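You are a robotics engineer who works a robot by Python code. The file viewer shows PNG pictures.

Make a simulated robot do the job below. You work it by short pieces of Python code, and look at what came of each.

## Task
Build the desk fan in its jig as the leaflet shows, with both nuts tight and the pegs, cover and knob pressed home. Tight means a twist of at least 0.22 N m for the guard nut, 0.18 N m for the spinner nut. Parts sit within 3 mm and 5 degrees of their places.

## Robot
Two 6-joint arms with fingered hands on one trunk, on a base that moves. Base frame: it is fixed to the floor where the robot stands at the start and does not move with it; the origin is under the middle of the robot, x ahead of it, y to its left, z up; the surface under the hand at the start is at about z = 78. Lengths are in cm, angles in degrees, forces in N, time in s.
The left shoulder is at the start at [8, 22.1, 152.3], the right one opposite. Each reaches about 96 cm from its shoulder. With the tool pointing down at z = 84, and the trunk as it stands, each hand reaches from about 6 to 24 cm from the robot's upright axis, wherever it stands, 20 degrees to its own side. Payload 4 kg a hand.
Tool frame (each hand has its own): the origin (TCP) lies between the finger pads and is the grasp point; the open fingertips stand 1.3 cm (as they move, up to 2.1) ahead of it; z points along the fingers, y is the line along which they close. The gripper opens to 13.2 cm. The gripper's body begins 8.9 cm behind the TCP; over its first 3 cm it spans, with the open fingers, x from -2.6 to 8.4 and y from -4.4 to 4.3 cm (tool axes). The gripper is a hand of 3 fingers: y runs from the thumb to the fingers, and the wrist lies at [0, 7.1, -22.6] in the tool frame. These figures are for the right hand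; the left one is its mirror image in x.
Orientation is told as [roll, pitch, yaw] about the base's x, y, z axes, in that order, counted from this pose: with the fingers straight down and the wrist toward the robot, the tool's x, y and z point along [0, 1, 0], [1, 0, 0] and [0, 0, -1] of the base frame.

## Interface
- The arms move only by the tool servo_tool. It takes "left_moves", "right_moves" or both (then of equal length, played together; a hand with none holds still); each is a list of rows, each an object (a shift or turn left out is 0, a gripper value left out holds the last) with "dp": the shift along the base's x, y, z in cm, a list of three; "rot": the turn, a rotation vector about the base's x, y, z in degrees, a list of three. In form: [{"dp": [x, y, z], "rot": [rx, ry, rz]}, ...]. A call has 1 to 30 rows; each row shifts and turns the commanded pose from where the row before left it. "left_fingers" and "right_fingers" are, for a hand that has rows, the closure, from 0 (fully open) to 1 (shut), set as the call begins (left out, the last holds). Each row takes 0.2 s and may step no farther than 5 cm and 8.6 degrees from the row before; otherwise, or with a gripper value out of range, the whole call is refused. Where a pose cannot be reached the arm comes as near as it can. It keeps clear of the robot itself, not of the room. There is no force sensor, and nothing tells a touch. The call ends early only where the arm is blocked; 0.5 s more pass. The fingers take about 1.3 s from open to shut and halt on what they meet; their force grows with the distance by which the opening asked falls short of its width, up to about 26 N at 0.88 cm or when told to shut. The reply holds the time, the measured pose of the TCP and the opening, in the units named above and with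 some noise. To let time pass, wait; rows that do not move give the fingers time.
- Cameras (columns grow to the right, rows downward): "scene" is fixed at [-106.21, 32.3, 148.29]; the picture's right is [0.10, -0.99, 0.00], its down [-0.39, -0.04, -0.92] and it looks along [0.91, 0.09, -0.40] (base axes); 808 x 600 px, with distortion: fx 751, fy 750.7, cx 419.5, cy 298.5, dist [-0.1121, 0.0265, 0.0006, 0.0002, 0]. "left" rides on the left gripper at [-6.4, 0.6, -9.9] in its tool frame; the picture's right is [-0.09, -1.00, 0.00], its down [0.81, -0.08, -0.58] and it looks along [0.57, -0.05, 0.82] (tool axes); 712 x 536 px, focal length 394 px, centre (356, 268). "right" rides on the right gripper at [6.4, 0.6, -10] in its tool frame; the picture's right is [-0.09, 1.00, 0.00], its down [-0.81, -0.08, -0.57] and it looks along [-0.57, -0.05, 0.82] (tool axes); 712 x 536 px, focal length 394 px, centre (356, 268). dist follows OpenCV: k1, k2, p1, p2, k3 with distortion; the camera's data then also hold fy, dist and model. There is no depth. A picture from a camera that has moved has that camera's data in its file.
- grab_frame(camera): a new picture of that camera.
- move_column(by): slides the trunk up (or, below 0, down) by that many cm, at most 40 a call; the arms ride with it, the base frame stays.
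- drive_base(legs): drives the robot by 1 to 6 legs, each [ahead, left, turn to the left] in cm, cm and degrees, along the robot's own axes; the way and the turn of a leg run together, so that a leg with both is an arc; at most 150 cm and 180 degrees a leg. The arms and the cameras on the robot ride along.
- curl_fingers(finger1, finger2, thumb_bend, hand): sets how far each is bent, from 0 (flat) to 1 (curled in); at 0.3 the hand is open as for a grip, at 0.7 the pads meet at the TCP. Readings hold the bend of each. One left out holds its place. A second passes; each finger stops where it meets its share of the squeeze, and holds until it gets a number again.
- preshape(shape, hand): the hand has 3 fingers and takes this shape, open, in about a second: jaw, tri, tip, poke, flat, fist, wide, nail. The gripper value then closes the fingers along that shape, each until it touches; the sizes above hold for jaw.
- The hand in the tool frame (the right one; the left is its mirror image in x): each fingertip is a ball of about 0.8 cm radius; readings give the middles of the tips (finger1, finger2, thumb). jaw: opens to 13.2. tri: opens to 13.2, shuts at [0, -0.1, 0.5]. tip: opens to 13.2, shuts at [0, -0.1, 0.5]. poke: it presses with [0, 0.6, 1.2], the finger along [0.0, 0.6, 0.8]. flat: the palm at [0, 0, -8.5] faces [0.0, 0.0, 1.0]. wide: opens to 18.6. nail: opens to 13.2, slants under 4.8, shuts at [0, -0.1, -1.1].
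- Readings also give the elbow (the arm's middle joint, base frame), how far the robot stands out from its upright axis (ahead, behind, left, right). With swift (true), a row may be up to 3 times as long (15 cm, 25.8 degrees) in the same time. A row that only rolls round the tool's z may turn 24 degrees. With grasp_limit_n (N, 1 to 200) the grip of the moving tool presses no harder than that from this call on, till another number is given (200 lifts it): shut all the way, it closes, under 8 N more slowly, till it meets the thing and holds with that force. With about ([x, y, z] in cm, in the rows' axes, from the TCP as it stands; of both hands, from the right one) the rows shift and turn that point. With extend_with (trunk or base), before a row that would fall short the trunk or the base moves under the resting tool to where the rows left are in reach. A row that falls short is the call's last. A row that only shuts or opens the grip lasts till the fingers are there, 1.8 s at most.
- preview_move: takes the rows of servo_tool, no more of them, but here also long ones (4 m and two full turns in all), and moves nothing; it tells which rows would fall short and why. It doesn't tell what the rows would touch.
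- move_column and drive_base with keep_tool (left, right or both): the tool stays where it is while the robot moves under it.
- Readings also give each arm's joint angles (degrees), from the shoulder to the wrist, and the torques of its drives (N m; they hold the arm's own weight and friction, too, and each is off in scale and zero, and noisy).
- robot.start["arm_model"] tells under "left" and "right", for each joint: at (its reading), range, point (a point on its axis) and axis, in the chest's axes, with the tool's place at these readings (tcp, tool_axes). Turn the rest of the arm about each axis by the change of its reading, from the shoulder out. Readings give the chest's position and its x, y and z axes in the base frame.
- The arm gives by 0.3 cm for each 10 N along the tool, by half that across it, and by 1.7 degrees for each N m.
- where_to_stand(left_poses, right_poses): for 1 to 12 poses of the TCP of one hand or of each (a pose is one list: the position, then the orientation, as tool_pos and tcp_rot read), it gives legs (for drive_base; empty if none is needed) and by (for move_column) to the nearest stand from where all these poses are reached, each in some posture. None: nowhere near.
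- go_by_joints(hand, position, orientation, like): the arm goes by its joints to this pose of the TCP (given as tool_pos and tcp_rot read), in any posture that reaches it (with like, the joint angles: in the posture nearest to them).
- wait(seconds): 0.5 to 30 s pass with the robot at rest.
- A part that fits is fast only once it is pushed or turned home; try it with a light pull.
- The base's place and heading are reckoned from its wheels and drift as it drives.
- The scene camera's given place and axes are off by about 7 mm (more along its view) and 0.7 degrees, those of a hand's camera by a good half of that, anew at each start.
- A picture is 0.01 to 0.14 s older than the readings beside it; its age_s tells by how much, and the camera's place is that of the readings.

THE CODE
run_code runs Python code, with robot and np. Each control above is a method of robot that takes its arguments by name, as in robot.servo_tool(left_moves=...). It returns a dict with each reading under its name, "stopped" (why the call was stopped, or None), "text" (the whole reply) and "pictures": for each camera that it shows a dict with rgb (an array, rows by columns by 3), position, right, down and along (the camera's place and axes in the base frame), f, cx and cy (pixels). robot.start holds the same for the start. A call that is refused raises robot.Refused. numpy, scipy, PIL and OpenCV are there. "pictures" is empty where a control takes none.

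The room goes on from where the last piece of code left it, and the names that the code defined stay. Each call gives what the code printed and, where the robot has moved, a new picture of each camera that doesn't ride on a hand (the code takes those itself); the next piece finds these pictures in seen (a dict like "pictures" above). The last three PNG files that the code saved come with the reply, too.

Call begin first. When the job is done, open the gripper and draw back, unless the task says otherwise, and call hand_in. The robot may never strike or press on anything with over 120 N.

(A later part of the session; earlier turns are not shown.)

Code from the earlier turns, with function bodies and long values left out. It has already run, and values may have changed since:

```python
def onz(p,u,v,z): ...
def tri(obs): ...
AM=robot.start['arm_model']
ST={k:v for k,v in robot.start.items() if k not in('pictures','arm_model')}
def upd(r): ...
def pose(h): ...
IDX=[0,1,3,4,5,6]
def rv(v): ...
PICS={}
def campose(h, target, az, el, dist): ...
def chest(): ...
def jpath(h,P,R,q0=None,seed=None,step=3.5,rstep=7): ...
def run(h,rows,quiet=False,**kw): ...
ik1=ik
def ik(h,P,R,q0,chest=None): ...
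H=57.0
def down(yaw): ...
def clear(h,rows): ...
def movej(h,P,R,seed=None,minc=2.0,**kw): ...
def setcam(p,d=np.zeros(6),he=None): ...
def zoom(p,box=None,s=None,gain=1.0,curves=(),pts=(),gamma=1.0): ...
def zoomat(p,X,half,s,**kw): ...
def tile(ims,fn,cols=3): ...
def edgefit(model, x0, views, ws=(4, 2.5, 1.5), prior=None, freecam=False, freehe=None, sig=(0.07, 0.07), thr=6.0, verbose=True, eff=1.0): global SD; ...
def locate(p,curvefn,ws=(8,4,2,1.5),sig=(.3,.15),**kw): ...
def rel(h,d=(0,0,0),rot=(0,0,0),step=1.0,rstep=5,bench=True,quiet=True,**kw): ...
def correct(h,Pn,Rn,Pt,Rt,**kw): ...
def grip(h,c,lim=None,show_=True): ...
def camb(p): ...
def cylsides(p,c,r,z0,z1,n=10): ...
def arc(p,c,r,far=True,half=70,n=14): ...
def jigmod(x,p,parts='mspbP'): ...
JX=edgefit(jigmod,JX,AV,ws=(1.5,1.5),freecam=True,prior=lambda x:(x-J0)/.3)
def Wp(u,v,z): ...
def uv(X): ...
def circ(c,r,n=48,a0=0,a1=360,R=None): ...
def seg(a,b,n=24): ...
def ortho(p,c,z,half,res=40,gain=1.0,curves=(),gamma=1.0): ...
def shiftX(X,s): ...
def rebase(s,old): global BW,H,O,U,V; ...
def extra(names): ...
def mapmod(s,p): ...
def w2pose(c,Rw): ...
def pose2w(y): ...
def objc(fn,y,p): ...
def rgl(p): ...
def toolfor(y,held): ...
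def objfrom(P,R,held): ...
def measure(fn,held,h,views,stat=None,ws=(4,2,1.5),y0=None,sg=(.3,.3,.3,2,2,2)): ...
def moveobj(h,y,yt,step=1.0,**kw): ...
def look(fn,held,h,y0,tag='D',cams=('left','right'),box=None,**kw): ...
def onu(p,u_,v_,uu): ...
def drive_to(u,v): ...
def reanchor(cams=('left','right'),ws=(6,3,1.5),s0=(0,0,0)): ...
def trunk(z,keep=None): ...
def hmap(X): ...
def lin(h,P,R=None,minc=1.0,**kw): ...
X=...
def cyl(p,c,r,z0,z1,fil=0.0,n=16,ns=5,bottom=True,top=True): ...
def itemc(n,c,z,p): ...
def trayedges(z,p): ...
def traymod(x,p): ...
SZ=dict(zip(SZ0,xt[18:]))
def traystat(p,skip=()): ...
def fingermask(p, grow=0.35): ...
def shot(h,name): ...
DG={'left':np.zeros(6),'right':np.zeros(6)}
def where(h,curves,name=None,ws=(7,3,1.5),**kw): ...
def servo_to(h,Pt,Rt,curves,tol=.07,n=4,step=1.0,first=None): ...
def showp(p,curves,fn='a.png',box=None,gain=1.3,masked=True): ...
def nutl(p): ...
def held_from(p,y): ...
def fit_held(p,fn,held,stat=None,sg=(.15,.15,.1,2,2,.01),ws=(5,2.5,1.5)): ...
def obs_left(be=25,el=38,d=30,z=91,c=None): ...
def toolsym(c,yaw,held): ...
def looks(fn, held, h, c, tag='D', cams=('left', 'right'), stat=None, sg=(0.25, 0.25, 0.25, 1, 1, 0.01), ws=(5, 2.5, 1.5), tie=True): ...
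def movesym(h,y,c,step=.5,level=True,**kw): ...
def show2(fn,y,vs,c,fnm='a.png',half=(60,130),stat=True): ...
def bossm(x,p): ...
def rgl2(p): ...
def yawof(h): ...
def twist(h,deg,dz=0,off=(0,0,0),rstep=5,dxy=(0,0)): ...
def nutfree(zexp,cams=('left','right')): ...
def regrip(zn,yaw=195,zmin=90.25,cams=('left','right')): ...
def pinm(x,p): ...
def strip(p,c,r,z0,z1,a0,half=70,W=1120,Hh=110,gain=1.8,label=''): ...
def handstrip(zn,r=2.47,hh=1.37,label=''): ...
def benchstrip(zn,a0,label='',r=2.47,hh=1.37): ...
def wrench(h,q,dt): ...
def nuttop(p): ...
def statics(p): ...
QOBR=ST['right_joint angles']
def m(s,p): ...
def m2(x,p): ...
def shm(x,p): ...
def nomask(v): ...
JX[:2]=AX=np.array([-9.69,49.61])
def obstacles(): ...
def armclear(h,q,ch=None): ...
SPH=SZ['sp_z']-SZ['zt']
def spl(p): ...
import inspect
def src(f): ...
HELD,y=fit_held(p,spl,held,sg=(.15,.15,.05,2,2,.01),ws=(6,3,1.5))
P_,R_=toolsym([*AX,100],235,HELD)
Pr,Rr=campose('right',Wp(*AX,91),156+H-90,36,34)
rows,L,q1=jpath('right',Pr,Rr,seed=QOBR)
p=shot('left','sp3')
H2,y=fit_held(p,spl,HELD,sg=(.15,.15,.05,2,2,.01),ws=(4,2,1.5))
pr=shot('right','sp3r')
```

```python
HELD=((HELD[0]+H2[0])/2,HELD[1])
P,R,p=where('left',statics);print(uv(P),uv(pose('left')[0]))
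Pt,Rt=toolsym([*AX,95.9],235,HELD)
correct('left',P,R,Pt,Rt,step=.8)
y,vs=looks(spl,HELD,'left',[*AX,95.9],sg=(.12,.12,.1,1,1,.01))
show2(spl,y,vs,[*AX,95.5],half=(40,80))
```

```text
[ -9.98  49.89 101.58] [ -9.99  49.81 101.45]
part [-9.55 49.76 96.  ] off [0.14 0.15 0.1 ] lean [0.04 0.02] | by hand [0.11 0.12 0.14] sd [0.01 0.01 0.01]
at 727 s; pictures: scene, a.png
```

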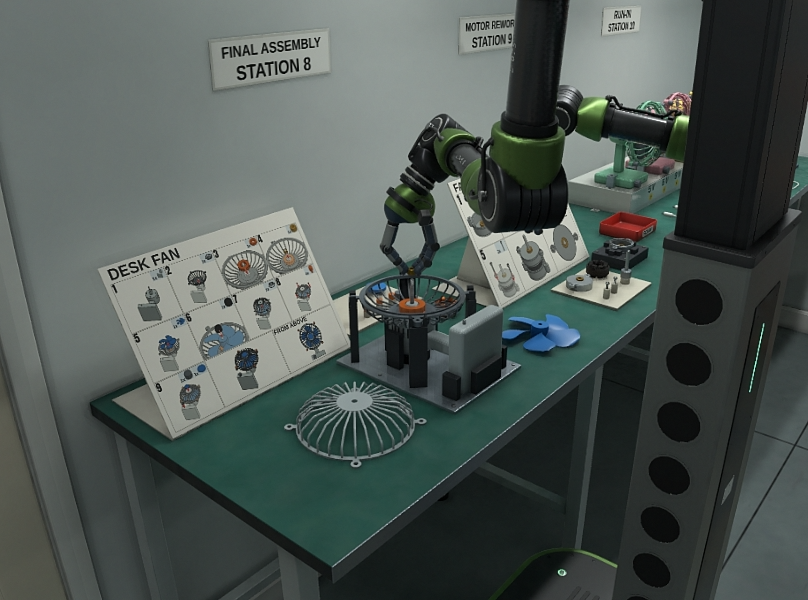

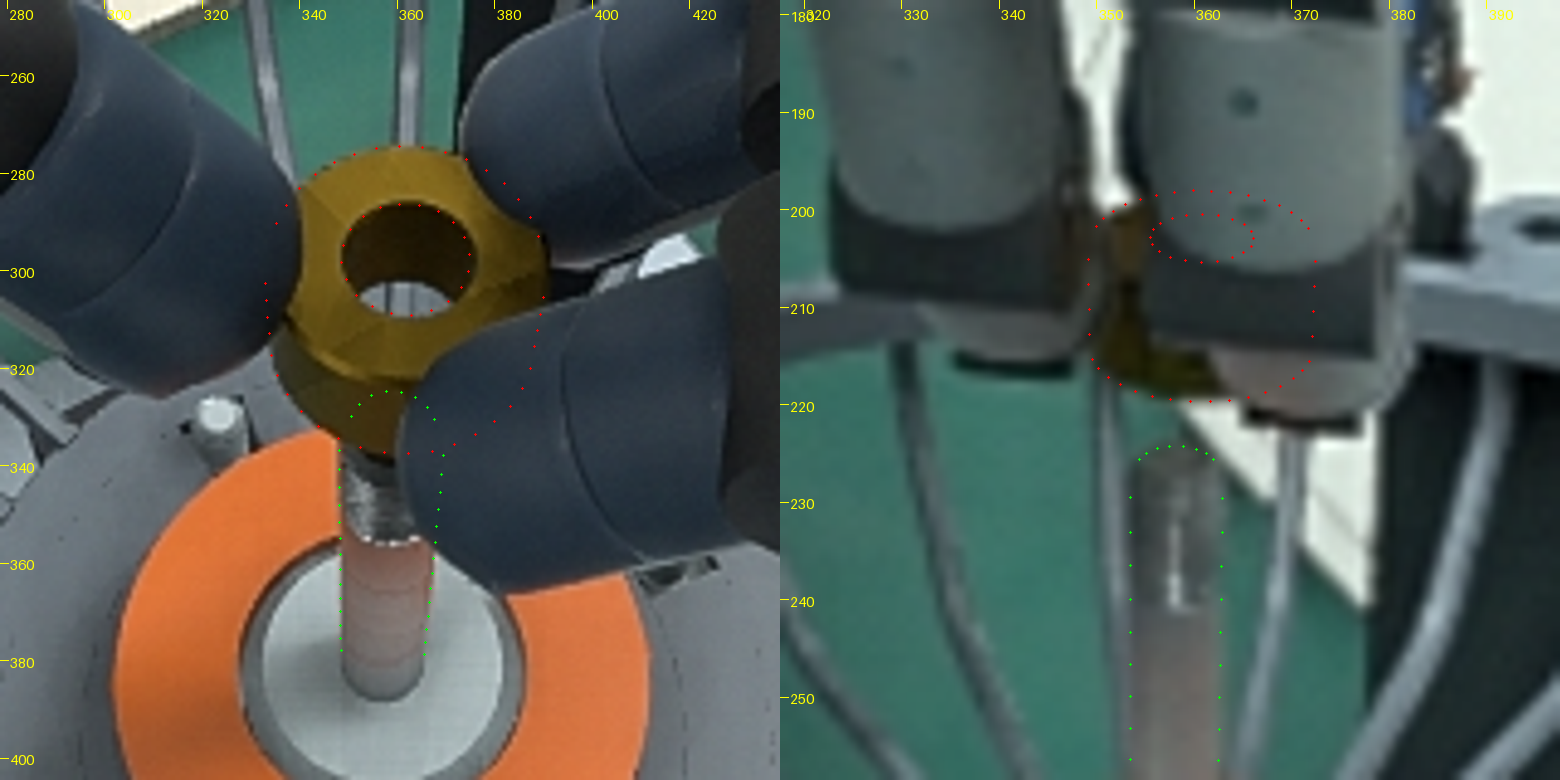

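```python
def spl2(p):
    return spl(p)+[arc(p,[0,0,0],SZ['sp_ri'],True,45,8)]
ims=[]
for nm in ['sp1','sp2','sp3','Dleft']:
    p=PICS[nm]
    hd,y_=fit_held(p,spl2,HELD,sg=(.15,.15,.05,6,6,.01),ws=(4,2,1.5))
    ims.append(zoom(p,(320,260,400,345),7,gain=1.8,curves=[np.concatenate(objc(spl2,y_,p))]))
tile(ims,'a.png',2);print(ST['left_opening'],ST['left_fingertips'])
```

```text
n [44] med [0.24]
held [-0.05  0.15  1.46] axis [ -0.17   0.1  -57.3 ] pose [-5.79 72.78 79.91 -0.02 -0.11  0.  ]
n [44] med [0.23]
held [-0.05  0.16  1.45] axis [ -0.81  -0.77 -57.29] pose [-5.88 72.72 82.93  0.46 -0.68  0.04]
n [38] med [0.17]
held [-0.07  0.2   1.44] axis [  0.72  -2.49 -57.24] pose [ -9.77  49.89 100.09  -2.23  -2.59 -24.93]
n [40] med [0.17]
held [-0.06  0.19  1.43] axis [  0.85   0.69 -57.29] pose [ -9.58  49.7   96.08  -1.18   0.45 -24.88]
1.01 [[-1.21, 1.01, 0.48], [1.18, 1.2, 0.65], [0.0, -1.38, 0.31]]
at 727 s; pictures: a.png
```

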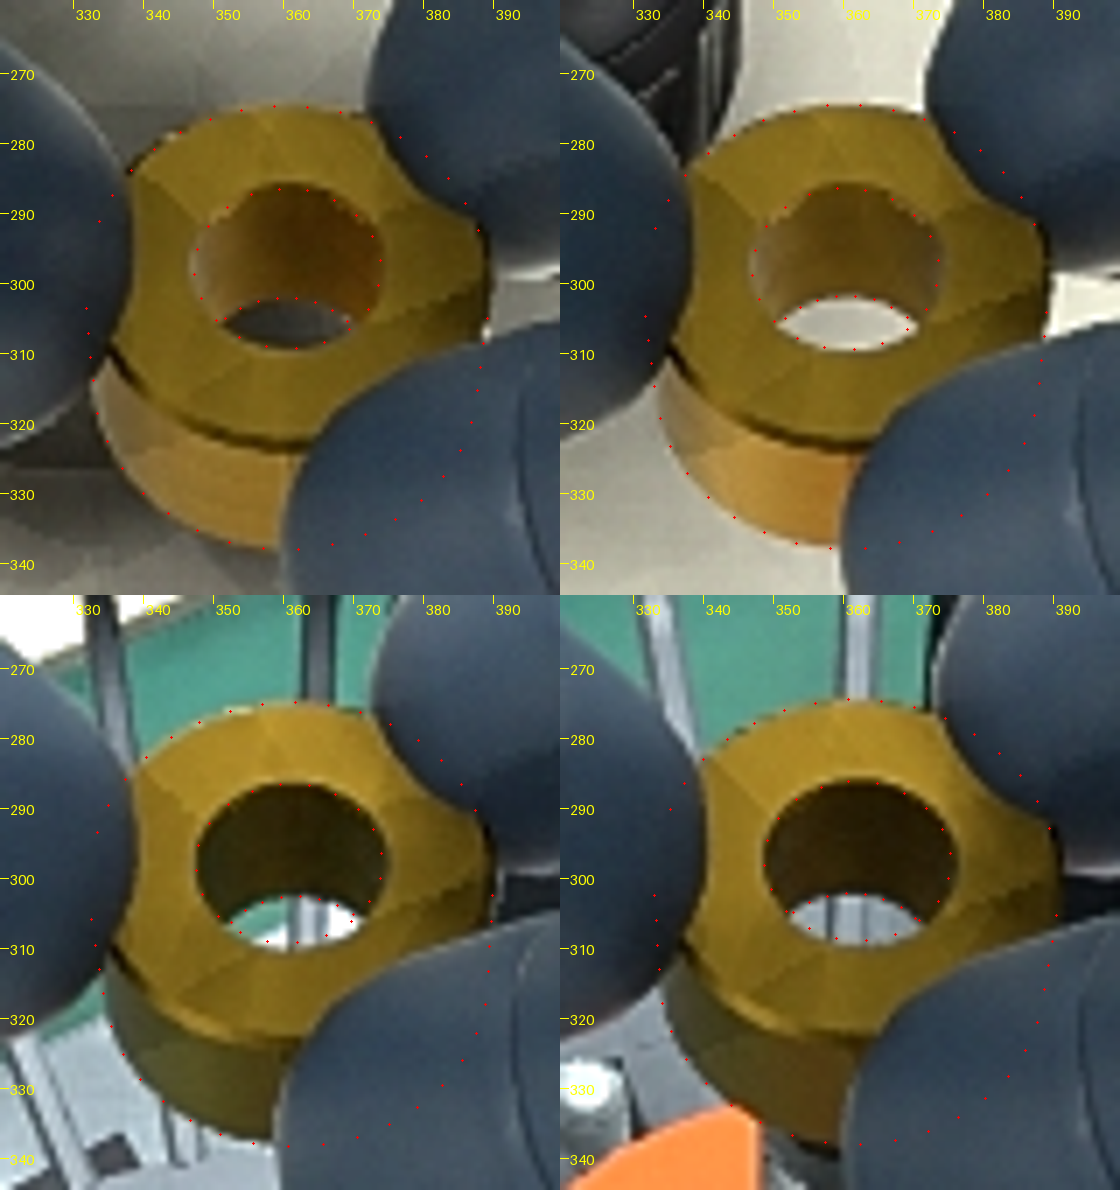

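```python
HELD=(np.array([-.06,.19,1.45]),HELD[1])
def spmeas(c):
    P,R,p=where('left',statics)
    y0=objfrom(P,R,HELD)
    y=edgefit(lambda y,p:objc(spl2,y,p),y0,[p],ws=(3,2,1.5),prior=lambda y:(y-y0)/(.15,.15,.02,1.5,1.5,.01),verbose=False)
    print('off',y[:3]-np.array(c),'lean',rv(y[3:])[:2,2]*57.3,'open',ST['left_opening']);return y,p
c=[*AX,95.35]
y,p=spmeas(c)
for i in range(3):
    movesym('left',y,c,step=.3,level=False)
    y,p=spmeas(c)
    if np.linalg.norm(y[:2]-AX)<.04: break
pr=shot('right','Dright');pr['d']=DG['right'].copy();setcam(pr,pr['d']);locate(pr,statics,ws=(6,3,1.5),verbose=False)
show2(spl2,y,[p,pr],[*AX,95.3],half=(30,60))
```

```text
off [0.12 0.1  0.72] lean [0.43 0.8 ] open 1.01
off [ 0.03 -0.04 -0.04] lean [0.14 0.57] open 1.01
off [-0.01 -0.02 -0.  ] lean [0.21 0.52] open 1.01
at 731 s; pictures: scene, a.png
```

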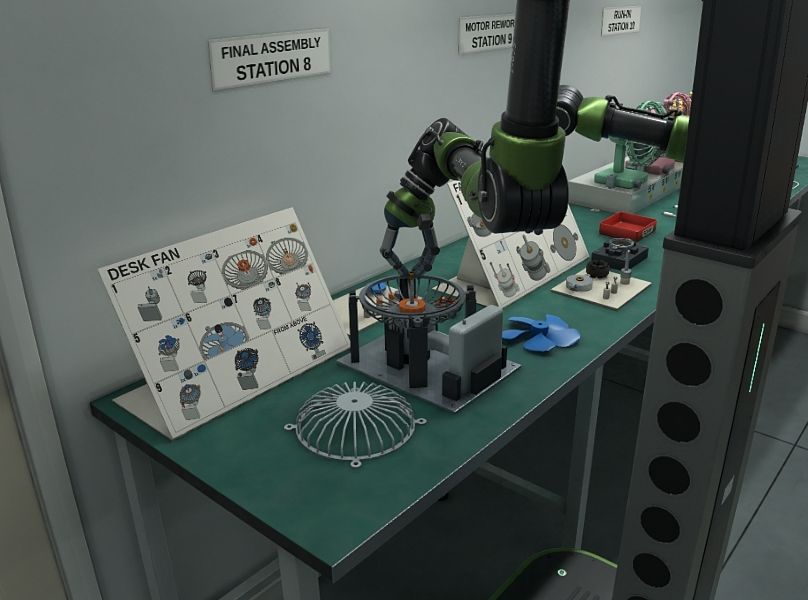

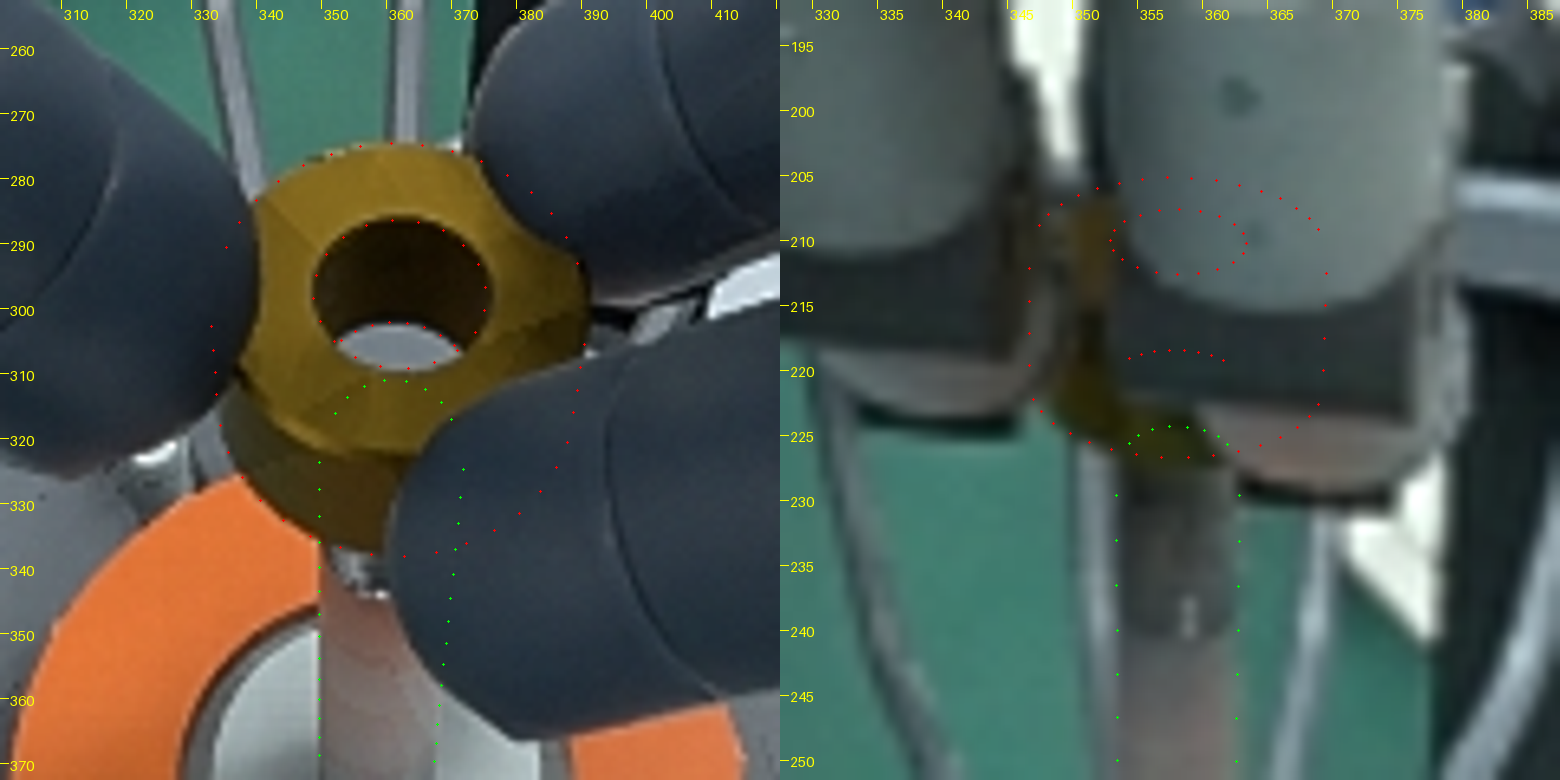

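```python
ims=[]
for z in [95.02,94.7,94.35]:
    c=[*AX,z]
    movesym('left',y,c,step=.15,level=False)
    y,p=spmeas(c)
    ims.append(zoom(p,(315,255,410,360),5.4,gain=1.7,curves=[np.concatenate(objc(spl2,y,p)),np.concatenate(jigmod(JX,p,'s'))]))
    if abs(y[2]-z)>.15: break
tile(ims,'a.png',3)
```

```text
off [0.05 0.03 0.02] lean [0.88 1.3 ] open 1.01
off [-0.07 -0.02 -0.03] lean [0.34 1.09] open 1.06
off [-0.02  0.01  0.03] lean [0.24 1.47] open 1.06
at 735 s; pictures: scene, a.png
```

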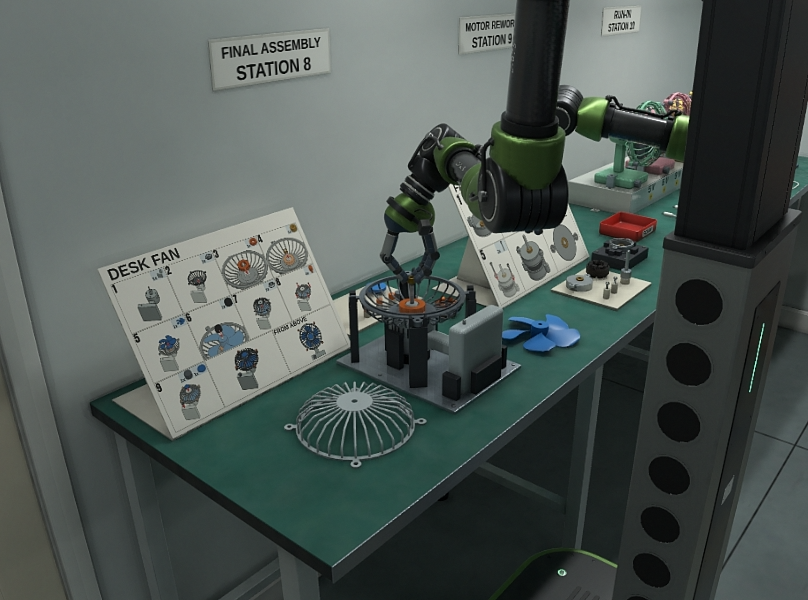

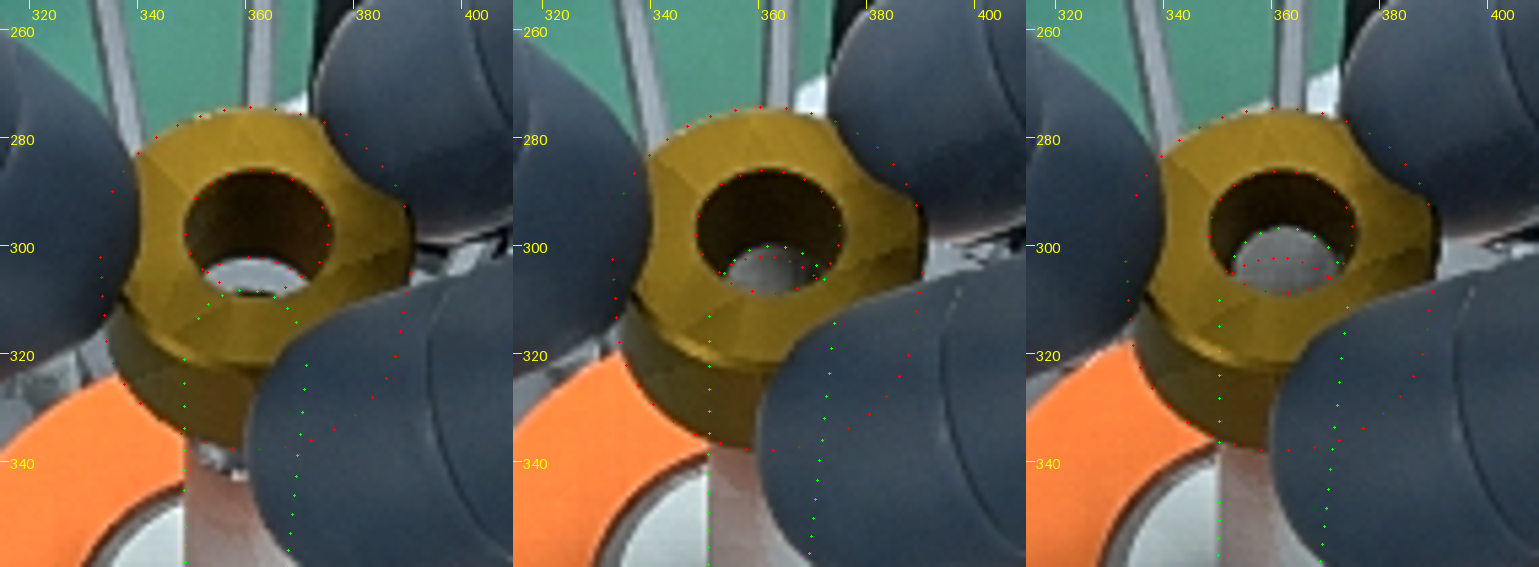

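```python
ims=[]
for z in [93.3,92.0,90.8,90.15]:
    c=[*AX,z]
    movesym('left',y,c,step=.3,level=False)
    y,p=spmeas(c)
    ims.append(zoom(p,(300,205,425,380),3,gain=1.7,curves=[np.concatenate(objc(spl2,y,p)),np.concatenate(jigmod(JX,p,'s'))]))
    if abs(y[2]-z)>.25: break
pr=shot('right','Dright');pr['d']=DG['right'].copy();setcam(pr,pr['d']);locate(pr,statics,ws=(6,3,1.5),verbose=False)
tile(ims,'a.png',4)
show2(spl2,y,[pr],[*AX,90.5],'b.png',half=(50,60))
```

```text
off [-0.04 -0.02 -0.06] lean [0.76 0.92] open 1.07
off [ 0.01 -0.03  0.03] lean [-0.08 -0.24] open 0.94
off [-0.   -0.03 -0.08] lean [-0.02 -0.31] open 0.9
off [-0.   -0.02  0.03] lean [ 1.41 -0.7 ] open 0.89
at 743 s; pictures: scene, a.png, b.png
```

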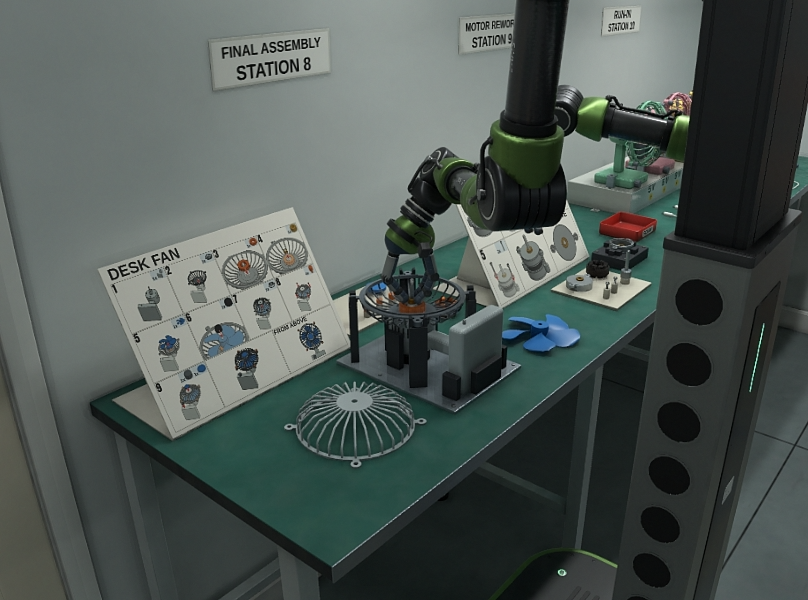

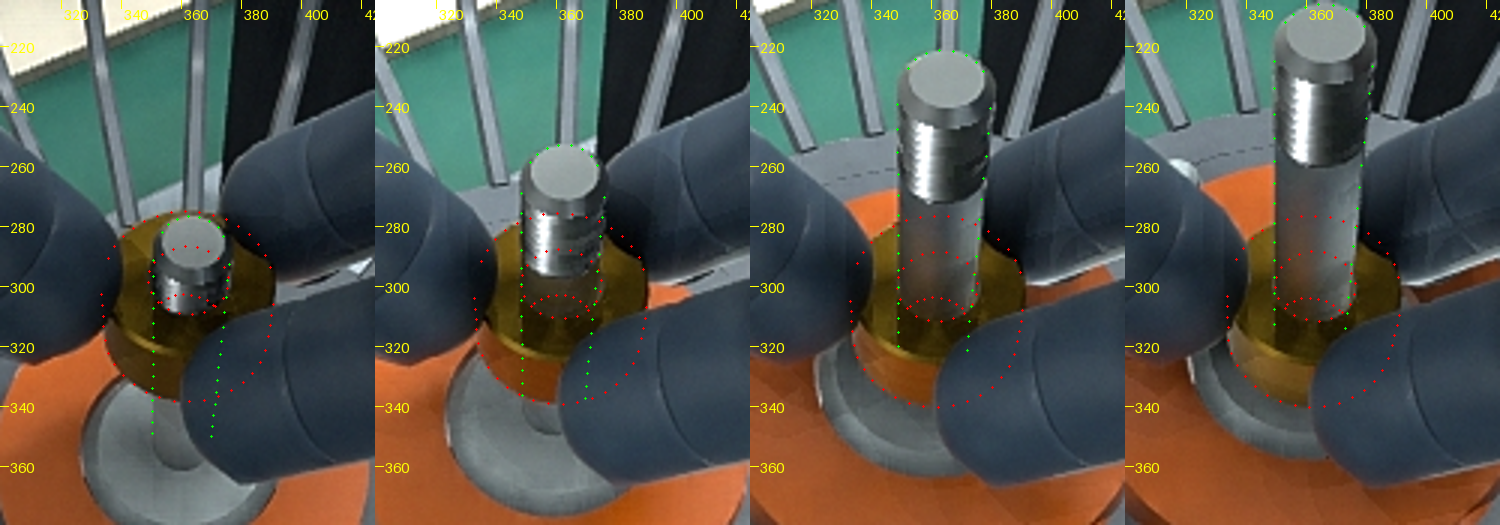

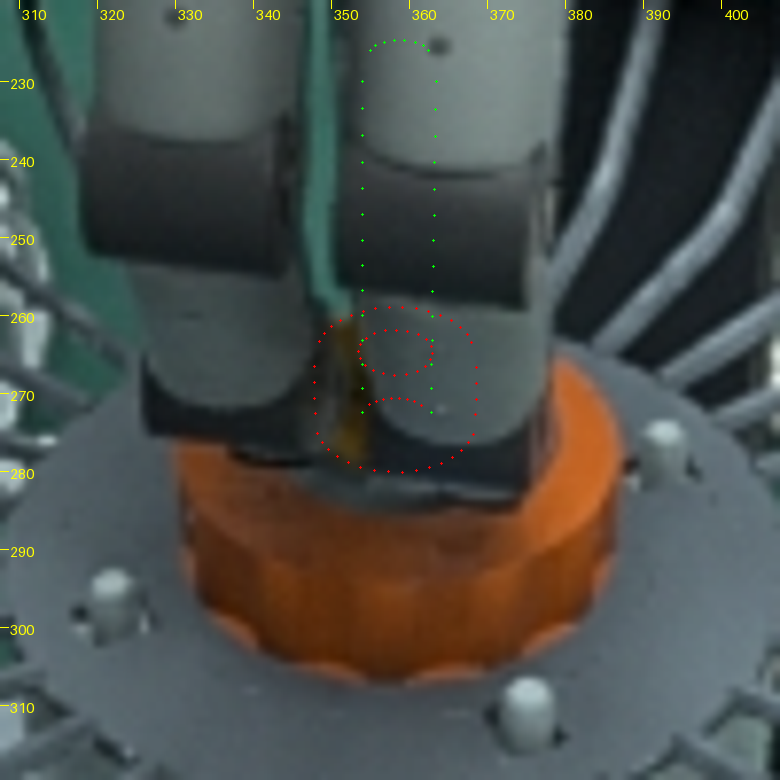

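```python
pth=p
rel('left',(0,0,-.1),step=.1)
grip('left',.76,4)
P,R,p1=where('left',statics);print(uv(P))
rel('left',(0,0,7),step=1.2)
y0=np.r_[AX,90.03,0,0,0]
vs=[]
for cam in('left','right'):
    P,R,p=where(cam,statics);vs.append(p)
def sponshaft(p): return cyl(p,[0,0],SZ['sp_r'],0,SPH,.08,16,4,top=False)+[arc(p,[0,0,SPH-.03],SZ['sp_r']-.03,True,85,20)[:6],arc(p,[0,0,SPH-.03],SZ['sp_r']-.03,True,85,20)[-6:]]
y=edgefit(lambda y,p:objc(sponshaft,y,p)+statics(p),y0,vs,ws=(3,2,1.5),freecam=True,prior=lambda y:(y-y0)/(.1,.1,.3,1,1,.01));print(y)
show2(sponshaft,y,vs,[*AX,91],half=(45,80))
zoom(pth,(335,195,395,275),11,gain=1.5).save('b.png')
```

```text
grip 0.76 open 3.25 [0.61, 0.61, 0.6] [[-1.11, 2.43, 0.44], [1.23, 2.43, 0.44], [0.03, -2.54, 0.35]]
[-9.84 49.85 91.46]
n [539, 733] med [0.26 0.21]
[-9.69 49.64 90.05 -0.51  0.49  0.  ]
at 748 s; pictures: scene, a.png, b.png
```

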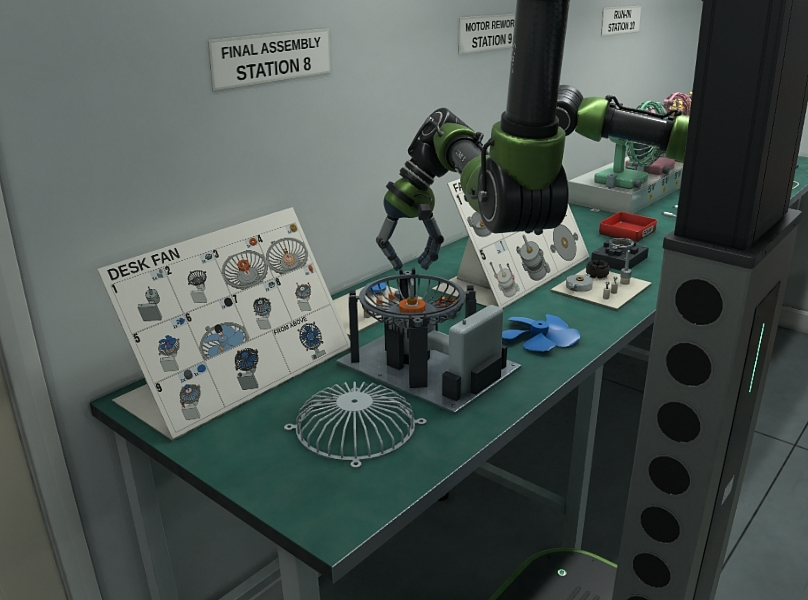

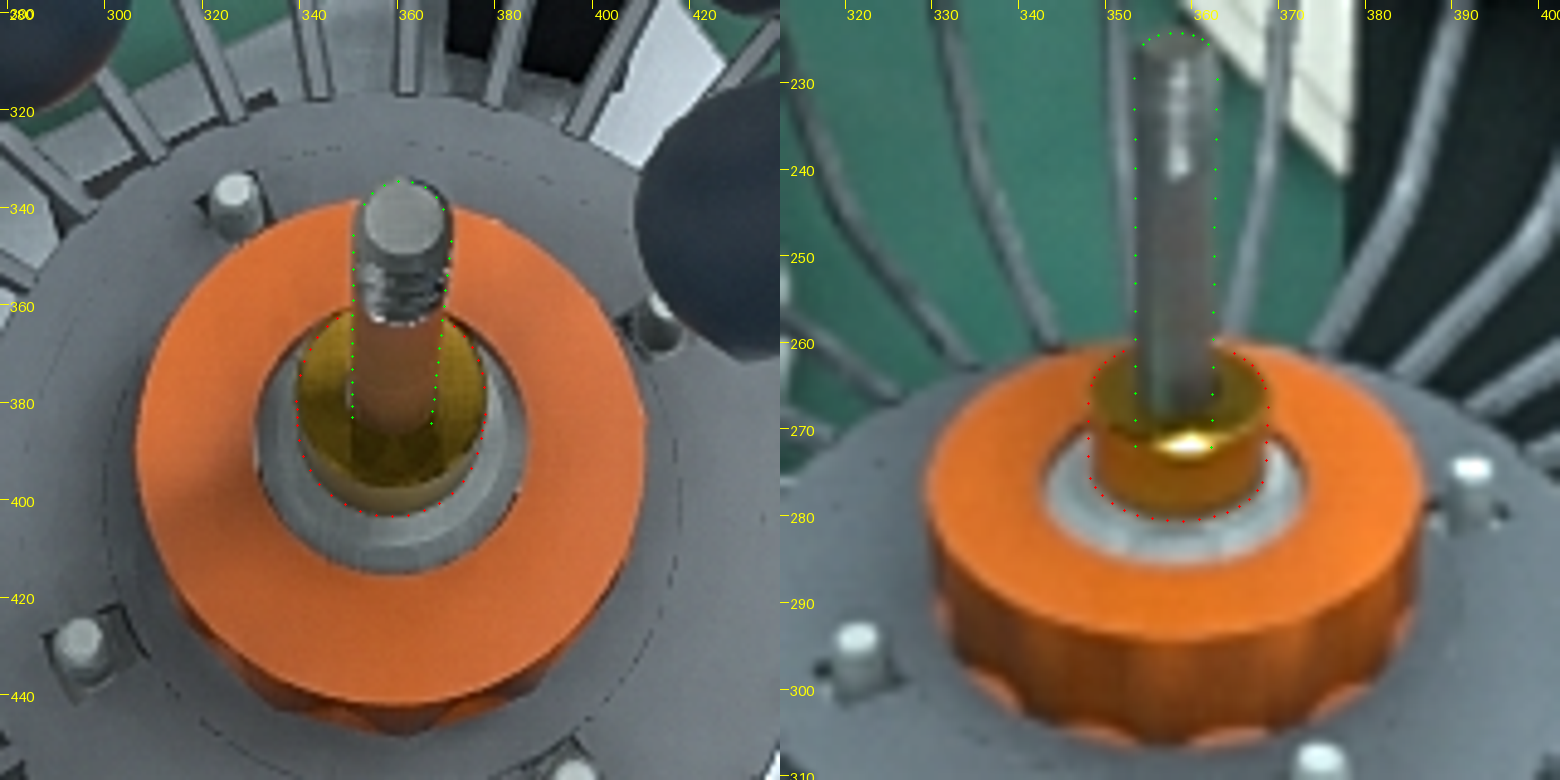

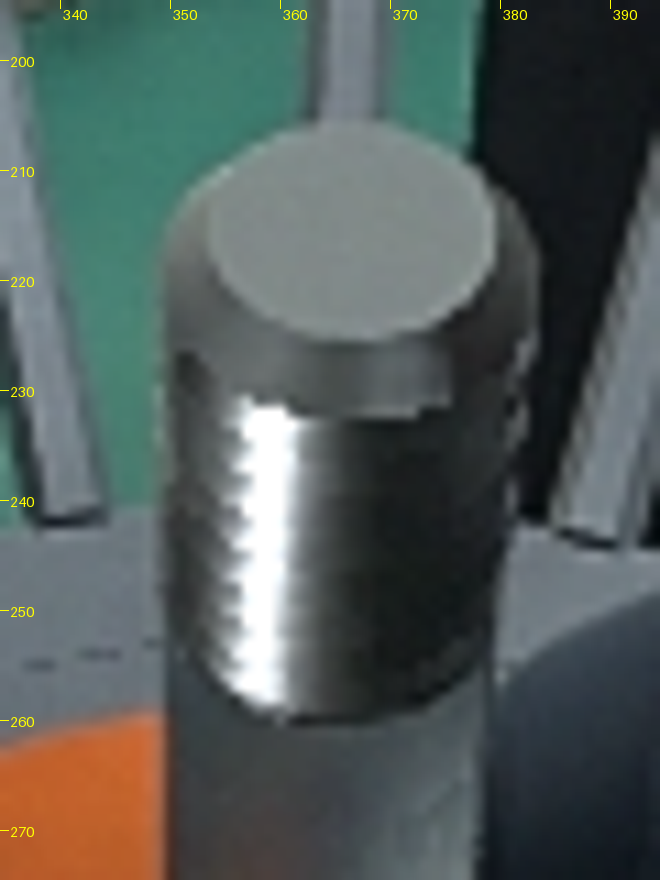

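```python
rel('left',(0,0,4),step=2)
upd(robot.preshape(shape='wide',hand='left'))
P_,R_,rows=obs_left(24,36,34);run('left',rows,True);print(uv(pose('left')[0]))
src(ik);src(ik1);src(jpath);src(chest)
BL=np.array([14.9,35.73])
for ch in (158,150,142):
    c,A=chest();c=c.copy();c[2]=ch
    out=[]
    for yaw in range(0,300,15):
        try:
            s=ik('right',Wp(*BL,80.8),down(yaw),ch=(c,A))
        except Exception as e:
            print(e);break
        out.append((yaw,len(s) if s is not None else 0))
    print(ch,out)
```

```text
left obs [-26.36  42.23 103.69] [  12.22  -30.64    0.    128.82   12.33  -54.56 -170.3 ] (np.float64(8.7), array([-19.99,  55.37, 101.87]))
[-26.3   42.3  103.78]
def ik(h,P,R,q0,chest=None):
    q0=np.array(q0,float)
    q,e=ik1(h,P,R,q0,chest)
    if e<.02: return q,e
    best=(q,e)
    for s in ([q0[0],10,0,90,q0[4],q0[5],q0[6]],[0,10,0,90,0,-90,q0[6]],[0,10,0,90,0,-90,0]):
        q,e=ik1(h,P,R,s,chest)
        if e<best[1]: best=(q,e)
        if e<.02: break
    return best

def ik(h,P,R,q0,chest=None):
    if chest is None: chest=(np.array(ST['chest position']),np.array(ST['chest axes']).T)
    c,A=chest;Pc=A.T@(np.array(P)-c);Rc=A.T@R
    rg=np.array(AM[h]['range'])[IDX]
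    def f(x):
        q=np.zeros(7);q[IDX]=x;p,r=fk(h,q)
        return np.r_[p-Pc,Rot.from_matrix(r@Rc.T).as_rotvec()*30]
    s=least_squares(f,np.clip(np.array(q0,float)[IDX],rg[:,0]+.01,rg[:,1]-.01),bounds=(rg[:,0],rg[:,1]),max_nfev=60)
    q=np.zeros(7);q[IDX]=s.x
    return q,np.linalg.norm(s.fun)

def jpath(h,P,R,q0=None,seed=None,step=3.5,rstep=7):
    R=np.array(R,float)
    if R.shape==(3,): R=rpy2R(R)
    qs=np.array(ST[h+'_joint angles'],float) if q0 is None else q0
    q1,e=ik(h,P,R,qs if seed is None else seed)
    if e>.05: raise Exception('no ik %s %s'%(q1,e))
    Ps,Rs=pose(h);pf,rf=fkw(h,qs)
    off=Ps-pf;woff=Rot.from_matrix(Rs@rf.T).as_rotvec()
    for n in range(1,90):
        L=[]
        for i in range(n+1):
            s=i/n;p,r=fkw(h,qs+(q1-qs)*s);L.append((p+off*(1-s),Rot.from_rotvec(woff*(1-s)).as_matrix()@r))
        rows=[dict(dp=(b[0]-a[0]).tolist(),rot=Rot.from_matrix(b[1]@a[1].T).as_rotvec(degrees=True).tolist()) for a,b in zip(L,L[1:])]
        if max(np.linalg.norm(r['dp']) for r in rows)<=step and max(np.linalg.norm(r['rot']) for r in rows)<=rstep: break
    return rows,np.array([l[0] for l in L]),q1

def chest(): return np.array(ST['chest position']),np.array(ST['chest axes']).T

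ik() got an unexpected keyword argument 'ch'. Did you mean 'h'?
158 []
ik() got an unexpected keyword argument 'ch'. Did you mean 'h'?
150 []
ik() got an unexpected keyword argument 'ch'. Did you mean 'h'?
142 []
at 753 s; pictures: scene
```

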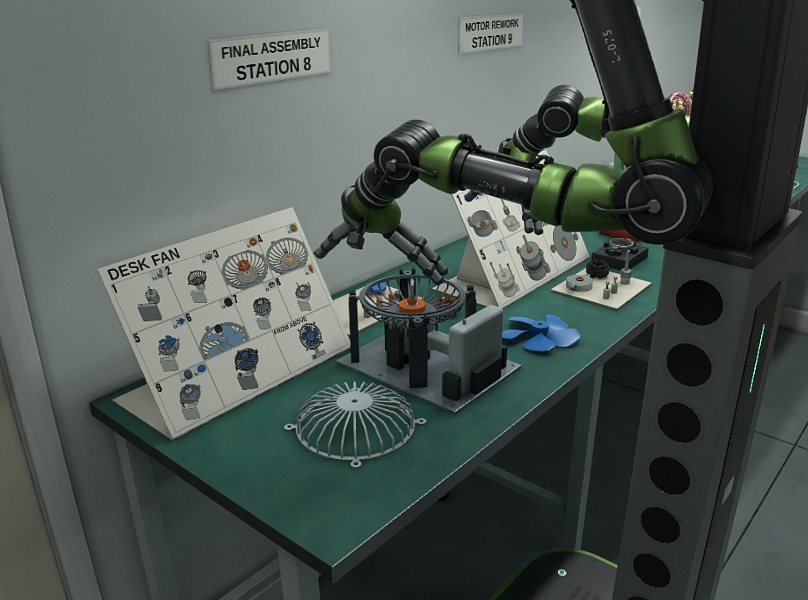

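```python
def reach(h,c,yaws,ch=None,verbose=True):
    cc,A=chest();cc=cc.copy()
    if ch: cc[2]=ch
    out={}
    rg=np.array(AM[h]['range'])
    for yaw in yaws:
        best=None
        for s6 in(-200,-100,0):
            q,e=ik1(h,Wp(*c),down(yaw),[0,0,0,100,0,-80,s6],(cc,A))
            if e<.03: best=q;break
        if best is not None:
            out[yaw]=best
            if verbose: print(' ',yaw,np.round(best),'margin',np.round(np.minimum(best-rg[:,0],rg[:,1]-best)[IDX].min()),'clear',np.round(armclear(h,best,(cc,A)),1))
    return out
print(AM['right']['range'],AM['left']['range'])
for ch in(158,150):
    print(ch,'blade');reach('right',[*BL,80.8],range(45,230,20),ch)
print('shaft');reach('right',[*AX,97.8],range(45,230,20),158);reach('right',[*AX,93.8],range(45,230,20),158);
```

```text
[[-107.0, 107.0], [-66.0, 124.0], [0.0, 0.0], [2.0, 147.0], [-164.0, 164.0], [-115.0, 115.0], [-172.0, 172.0]] [[-107.0, 107.0], [-66.0, 124.0], [0.0, 0.0], [2.0, 147.0], [-164.0, 164.0], [-115.0, 115.0], [-172.0, 172.0]]
158 blade
  45 [ -16.  -10.    0.   77.  -18. -102.  -27.] margin 13.0 clear [35.1 25.4 10.1 10. ]
  65 [-20. -12.   0.  79. -27. -97. -40.] margin 18.0 clear [36.2 26.1  9.9  9.8]
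  85 [-24. -15.   0.  81. -34. -89. -53.] margin 26.0 clear [37.7 27.4 10.5 10.3]
  105 [-26. -18.   0.  83. -40. -78. -65.] margin 37.0 clear [39.5 29.1 10.9 11.2]
  125 [-26. -22.   0.  86. -44. -65. -78.] margin 44.0 clear [41.5 31.1 11.7 11.8]
  145 [-24. -25.   0.  88. -46. -50. -94.] margin 41.0 clear [43.2 32.9 13.3 12.6]
  165 [ -17.  -27.    0.   89.  -40.  -33. -119.] margin 39.0 clear [44.2 34.1 15.3 12.9]
  185 [  -8.  -28.    0.   89.   -6.  -22. -171.] margin 1.0 clear [44.  34.3 17.4 13.3]
  205 [  2. -27.   0.  89.  35. -29. 128.] margin 39.0 clear [42.6 33.4 19.4 13.5]
  225 [  9. -25.   0.  88.  46. -46.  99.] margin 41.0 clear [40.8 32.  21.  13.6]
150 blade
  65 [ -20.  -17.    0.   97.  -28. -109.  -46.] margin 6.0 clear [34.2 24.3  9.9  9.8]
  85 [ -24.  -20.    0.   99.  -35. -100.  -60.] margin 15.0 clear [36.  25.8 10.5 10.3]
  105 [-26. -23.   0. 102. -39. -88. -74.] margin 27.0 clear [38.2 27.8 10.9 11.2]
  125 [-26. -27.   0. 104. -41. -75. -88.] margin 39.0 clear [40.4 30.  11.7 11.8]
  145 [ -24.  -30.    0.  106.  -40.  -59. -105.] margin 36.0 clear [42.3 32.  13.3 12.6]
  165 [ -17.  -33.    0.  107.  -31.  -43. -130.] margin 33.0 clear [43.4 33.3 15.3 12.9]
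  205 [  2. -33.   0. 107.  26. -40. 139.] margin 33.0 clear [41.5 32.3 19.4 13.5]
  225 [  9. -31.   0. 106.  39. -55. 110.] margin 35.0 clear [39.2 30.6 21.  13.6]
shaft
  105 [ -45.   14.    0.   78.  -36. -111.  -67.] margin 4.0 clear [27.3 21.4 20.5 10.5]
  125 [ -47.   11.    0.   83.  -40. -101.  -83.] margin 14.0 clear [27.7 21.3 20.8 10.5]
  145 [-47.   7.   0.  88. -40. -89. -99.] margin 26.0 clear [28.5 21.6 20.9 10.5]
  165 [ -46.    3.    0.   92.  -35.  -77. -116.] margin 38.0 clear [29.6 22.1 20.9 10.5]
  185 [ -43.    0.    0.   96.  -26.  -65. -137.] margin 35.0 clear [30.6 22.8 20.9 10.5]
  205 [ -40.   -1.    0.   97.  -12.  -58. -162.] margin 10.0 clear [31.3 23.4 20.9 10.5]
  225 [-36.  -2.   0.  98.   6. -57. 170.] margin 2.0 clear [31.4 23.6 20.9 10.5]
  85 [ -44.   19.    0.   65.  -27. -114.  -45.] margin 1.0 clear [27.3 20.7 16.9  6.5]
  105 [ -45.   15.    0.   70.  -35. -106.  -62.] margin 9.0 clear [27.3 20.3 17.   6.5]
  125 [-47.  11.   0.  75. -39. -95. -79.] margin 20.0 clear [27.6 20.2 17.1  6.5]
  145 [-47.   7.   0.  81. -40. -84. -95.] margin 31.0 clear [28.4 20.4 17.1  6.5]
  165 [ -46.    4.    0.   85.  -37.  -71. -112.] margin 44.0 clear [29.4 21.  17.1  6.5]
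  185 [ -43.    1.    0.   88.  -28.  -59. -133.] margin 39.0 clear [30.5 21.7 17.1  6.5]
  205 [ -40.   -1.    0.   90.  -13.  -51. -160.] margin 12.0 clear [31.1 22.3 17.1  6.5]
  225 [-36.  -1.   0.  91.   7. -50. 169.] margin 3.0 clear [31.3 22.6 17.1  6.5]
at 753 s; pictures: none, as the robot has not moved
```

```python
upd(robot.preshape(shape='jaw',hand='right'))
movej('right',Wp(*BL,98),down(145),quiet=True)
lin('right',Wp(*BL,86),down(145),step=2.5)
def bladestat(p): return extra(['bladehub','bladehole'])
p1=shot('right','bl1')
lin('right',Wp(*BL,86),down(85),step=2.5)
p2=shot('right','bl2')
for p in(p1,p2): p['d']=DG['right'].copy();setcam(p,p['d'])
tile([zoom(p,None,1.1,gain=1.3,curves=[np.concatenate(bladestat(p))]) for p in(p1,p2)],'a.png',2)
tile([zoomat(p,Wp(*BL,80.3),100,3.9,gain=1.5) for p in(p1,p2)],'b.png',2)
```

```text
at 761 s; pictures: scene, a.png, b.png
```

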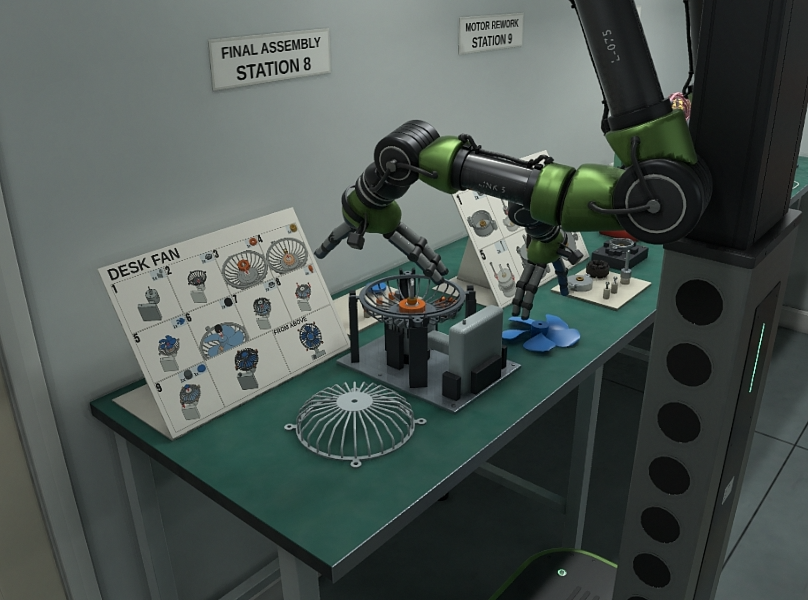

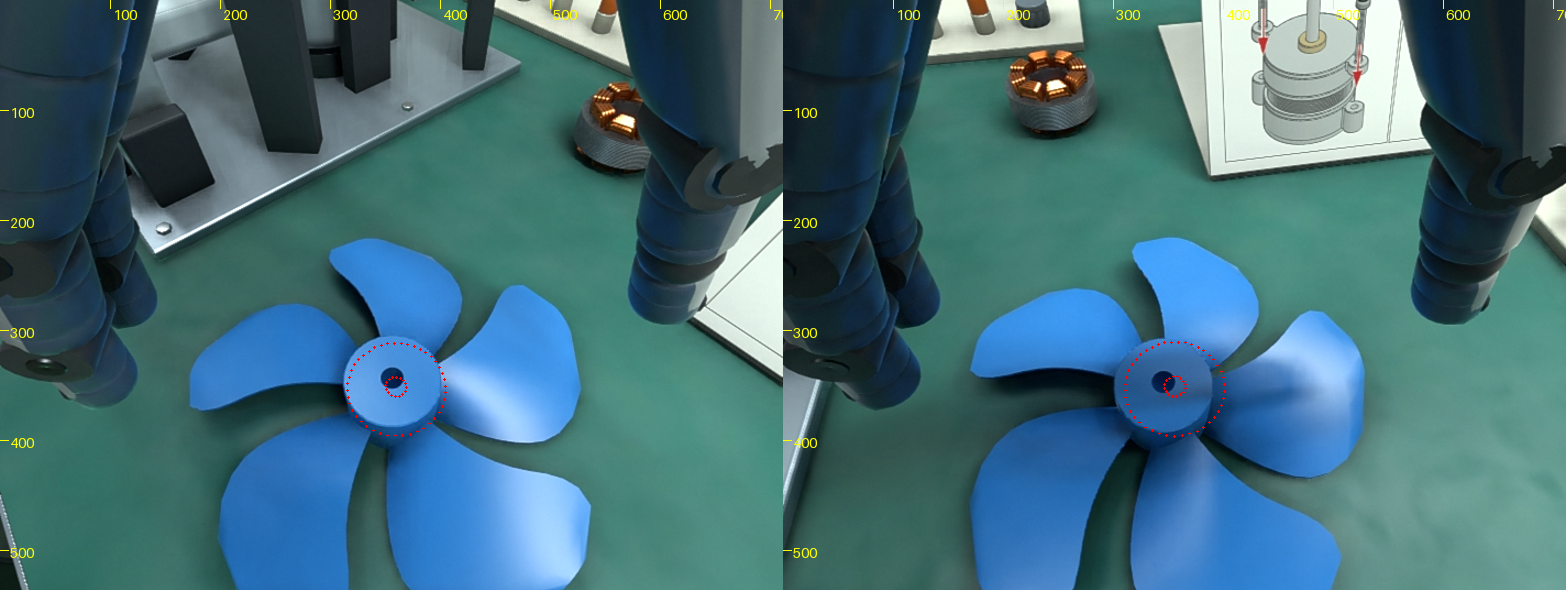

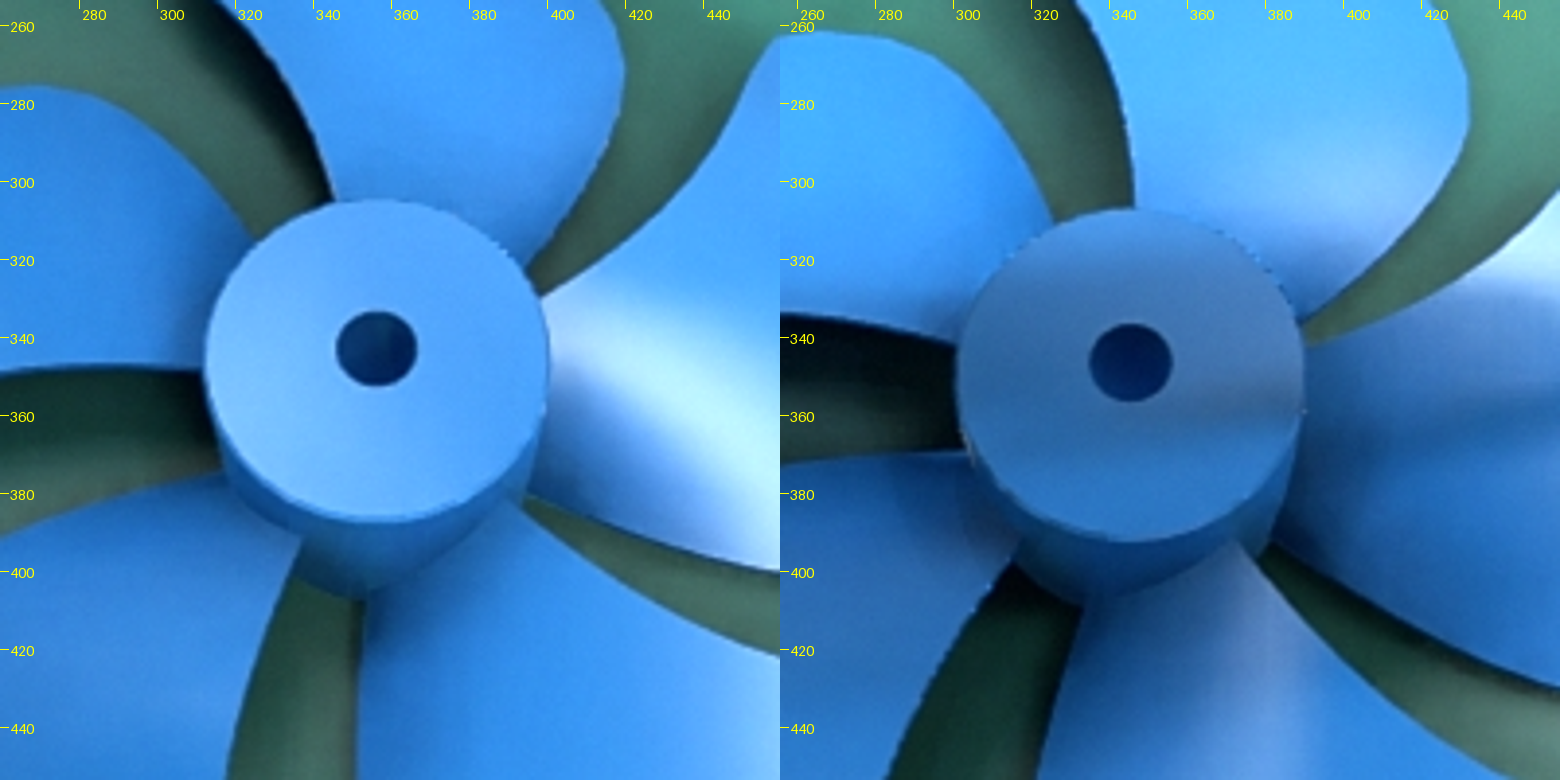

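```python
for p in(p1,p2): p['d']=np.zeros(6);setcam(p,p['d'])
X=tri([p1,p2],[(356.3,342.7),(345.5,346.3)]) if 'views' in inspect.signature(tri).parameters or True else None
print(X, uv(X[0] if isinstance(X,tuple) else X))
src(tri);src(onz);print(DG)
```

```text
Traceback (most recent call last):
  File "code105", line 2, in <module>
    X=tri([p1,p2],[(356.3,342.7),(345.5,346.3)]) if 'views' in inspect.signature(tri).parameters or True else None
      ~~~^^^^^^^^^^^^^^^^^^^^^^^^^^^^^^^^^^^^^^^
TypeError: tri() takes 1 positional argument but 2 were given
at 761 s; pictures: none, as the robot has not moved
```

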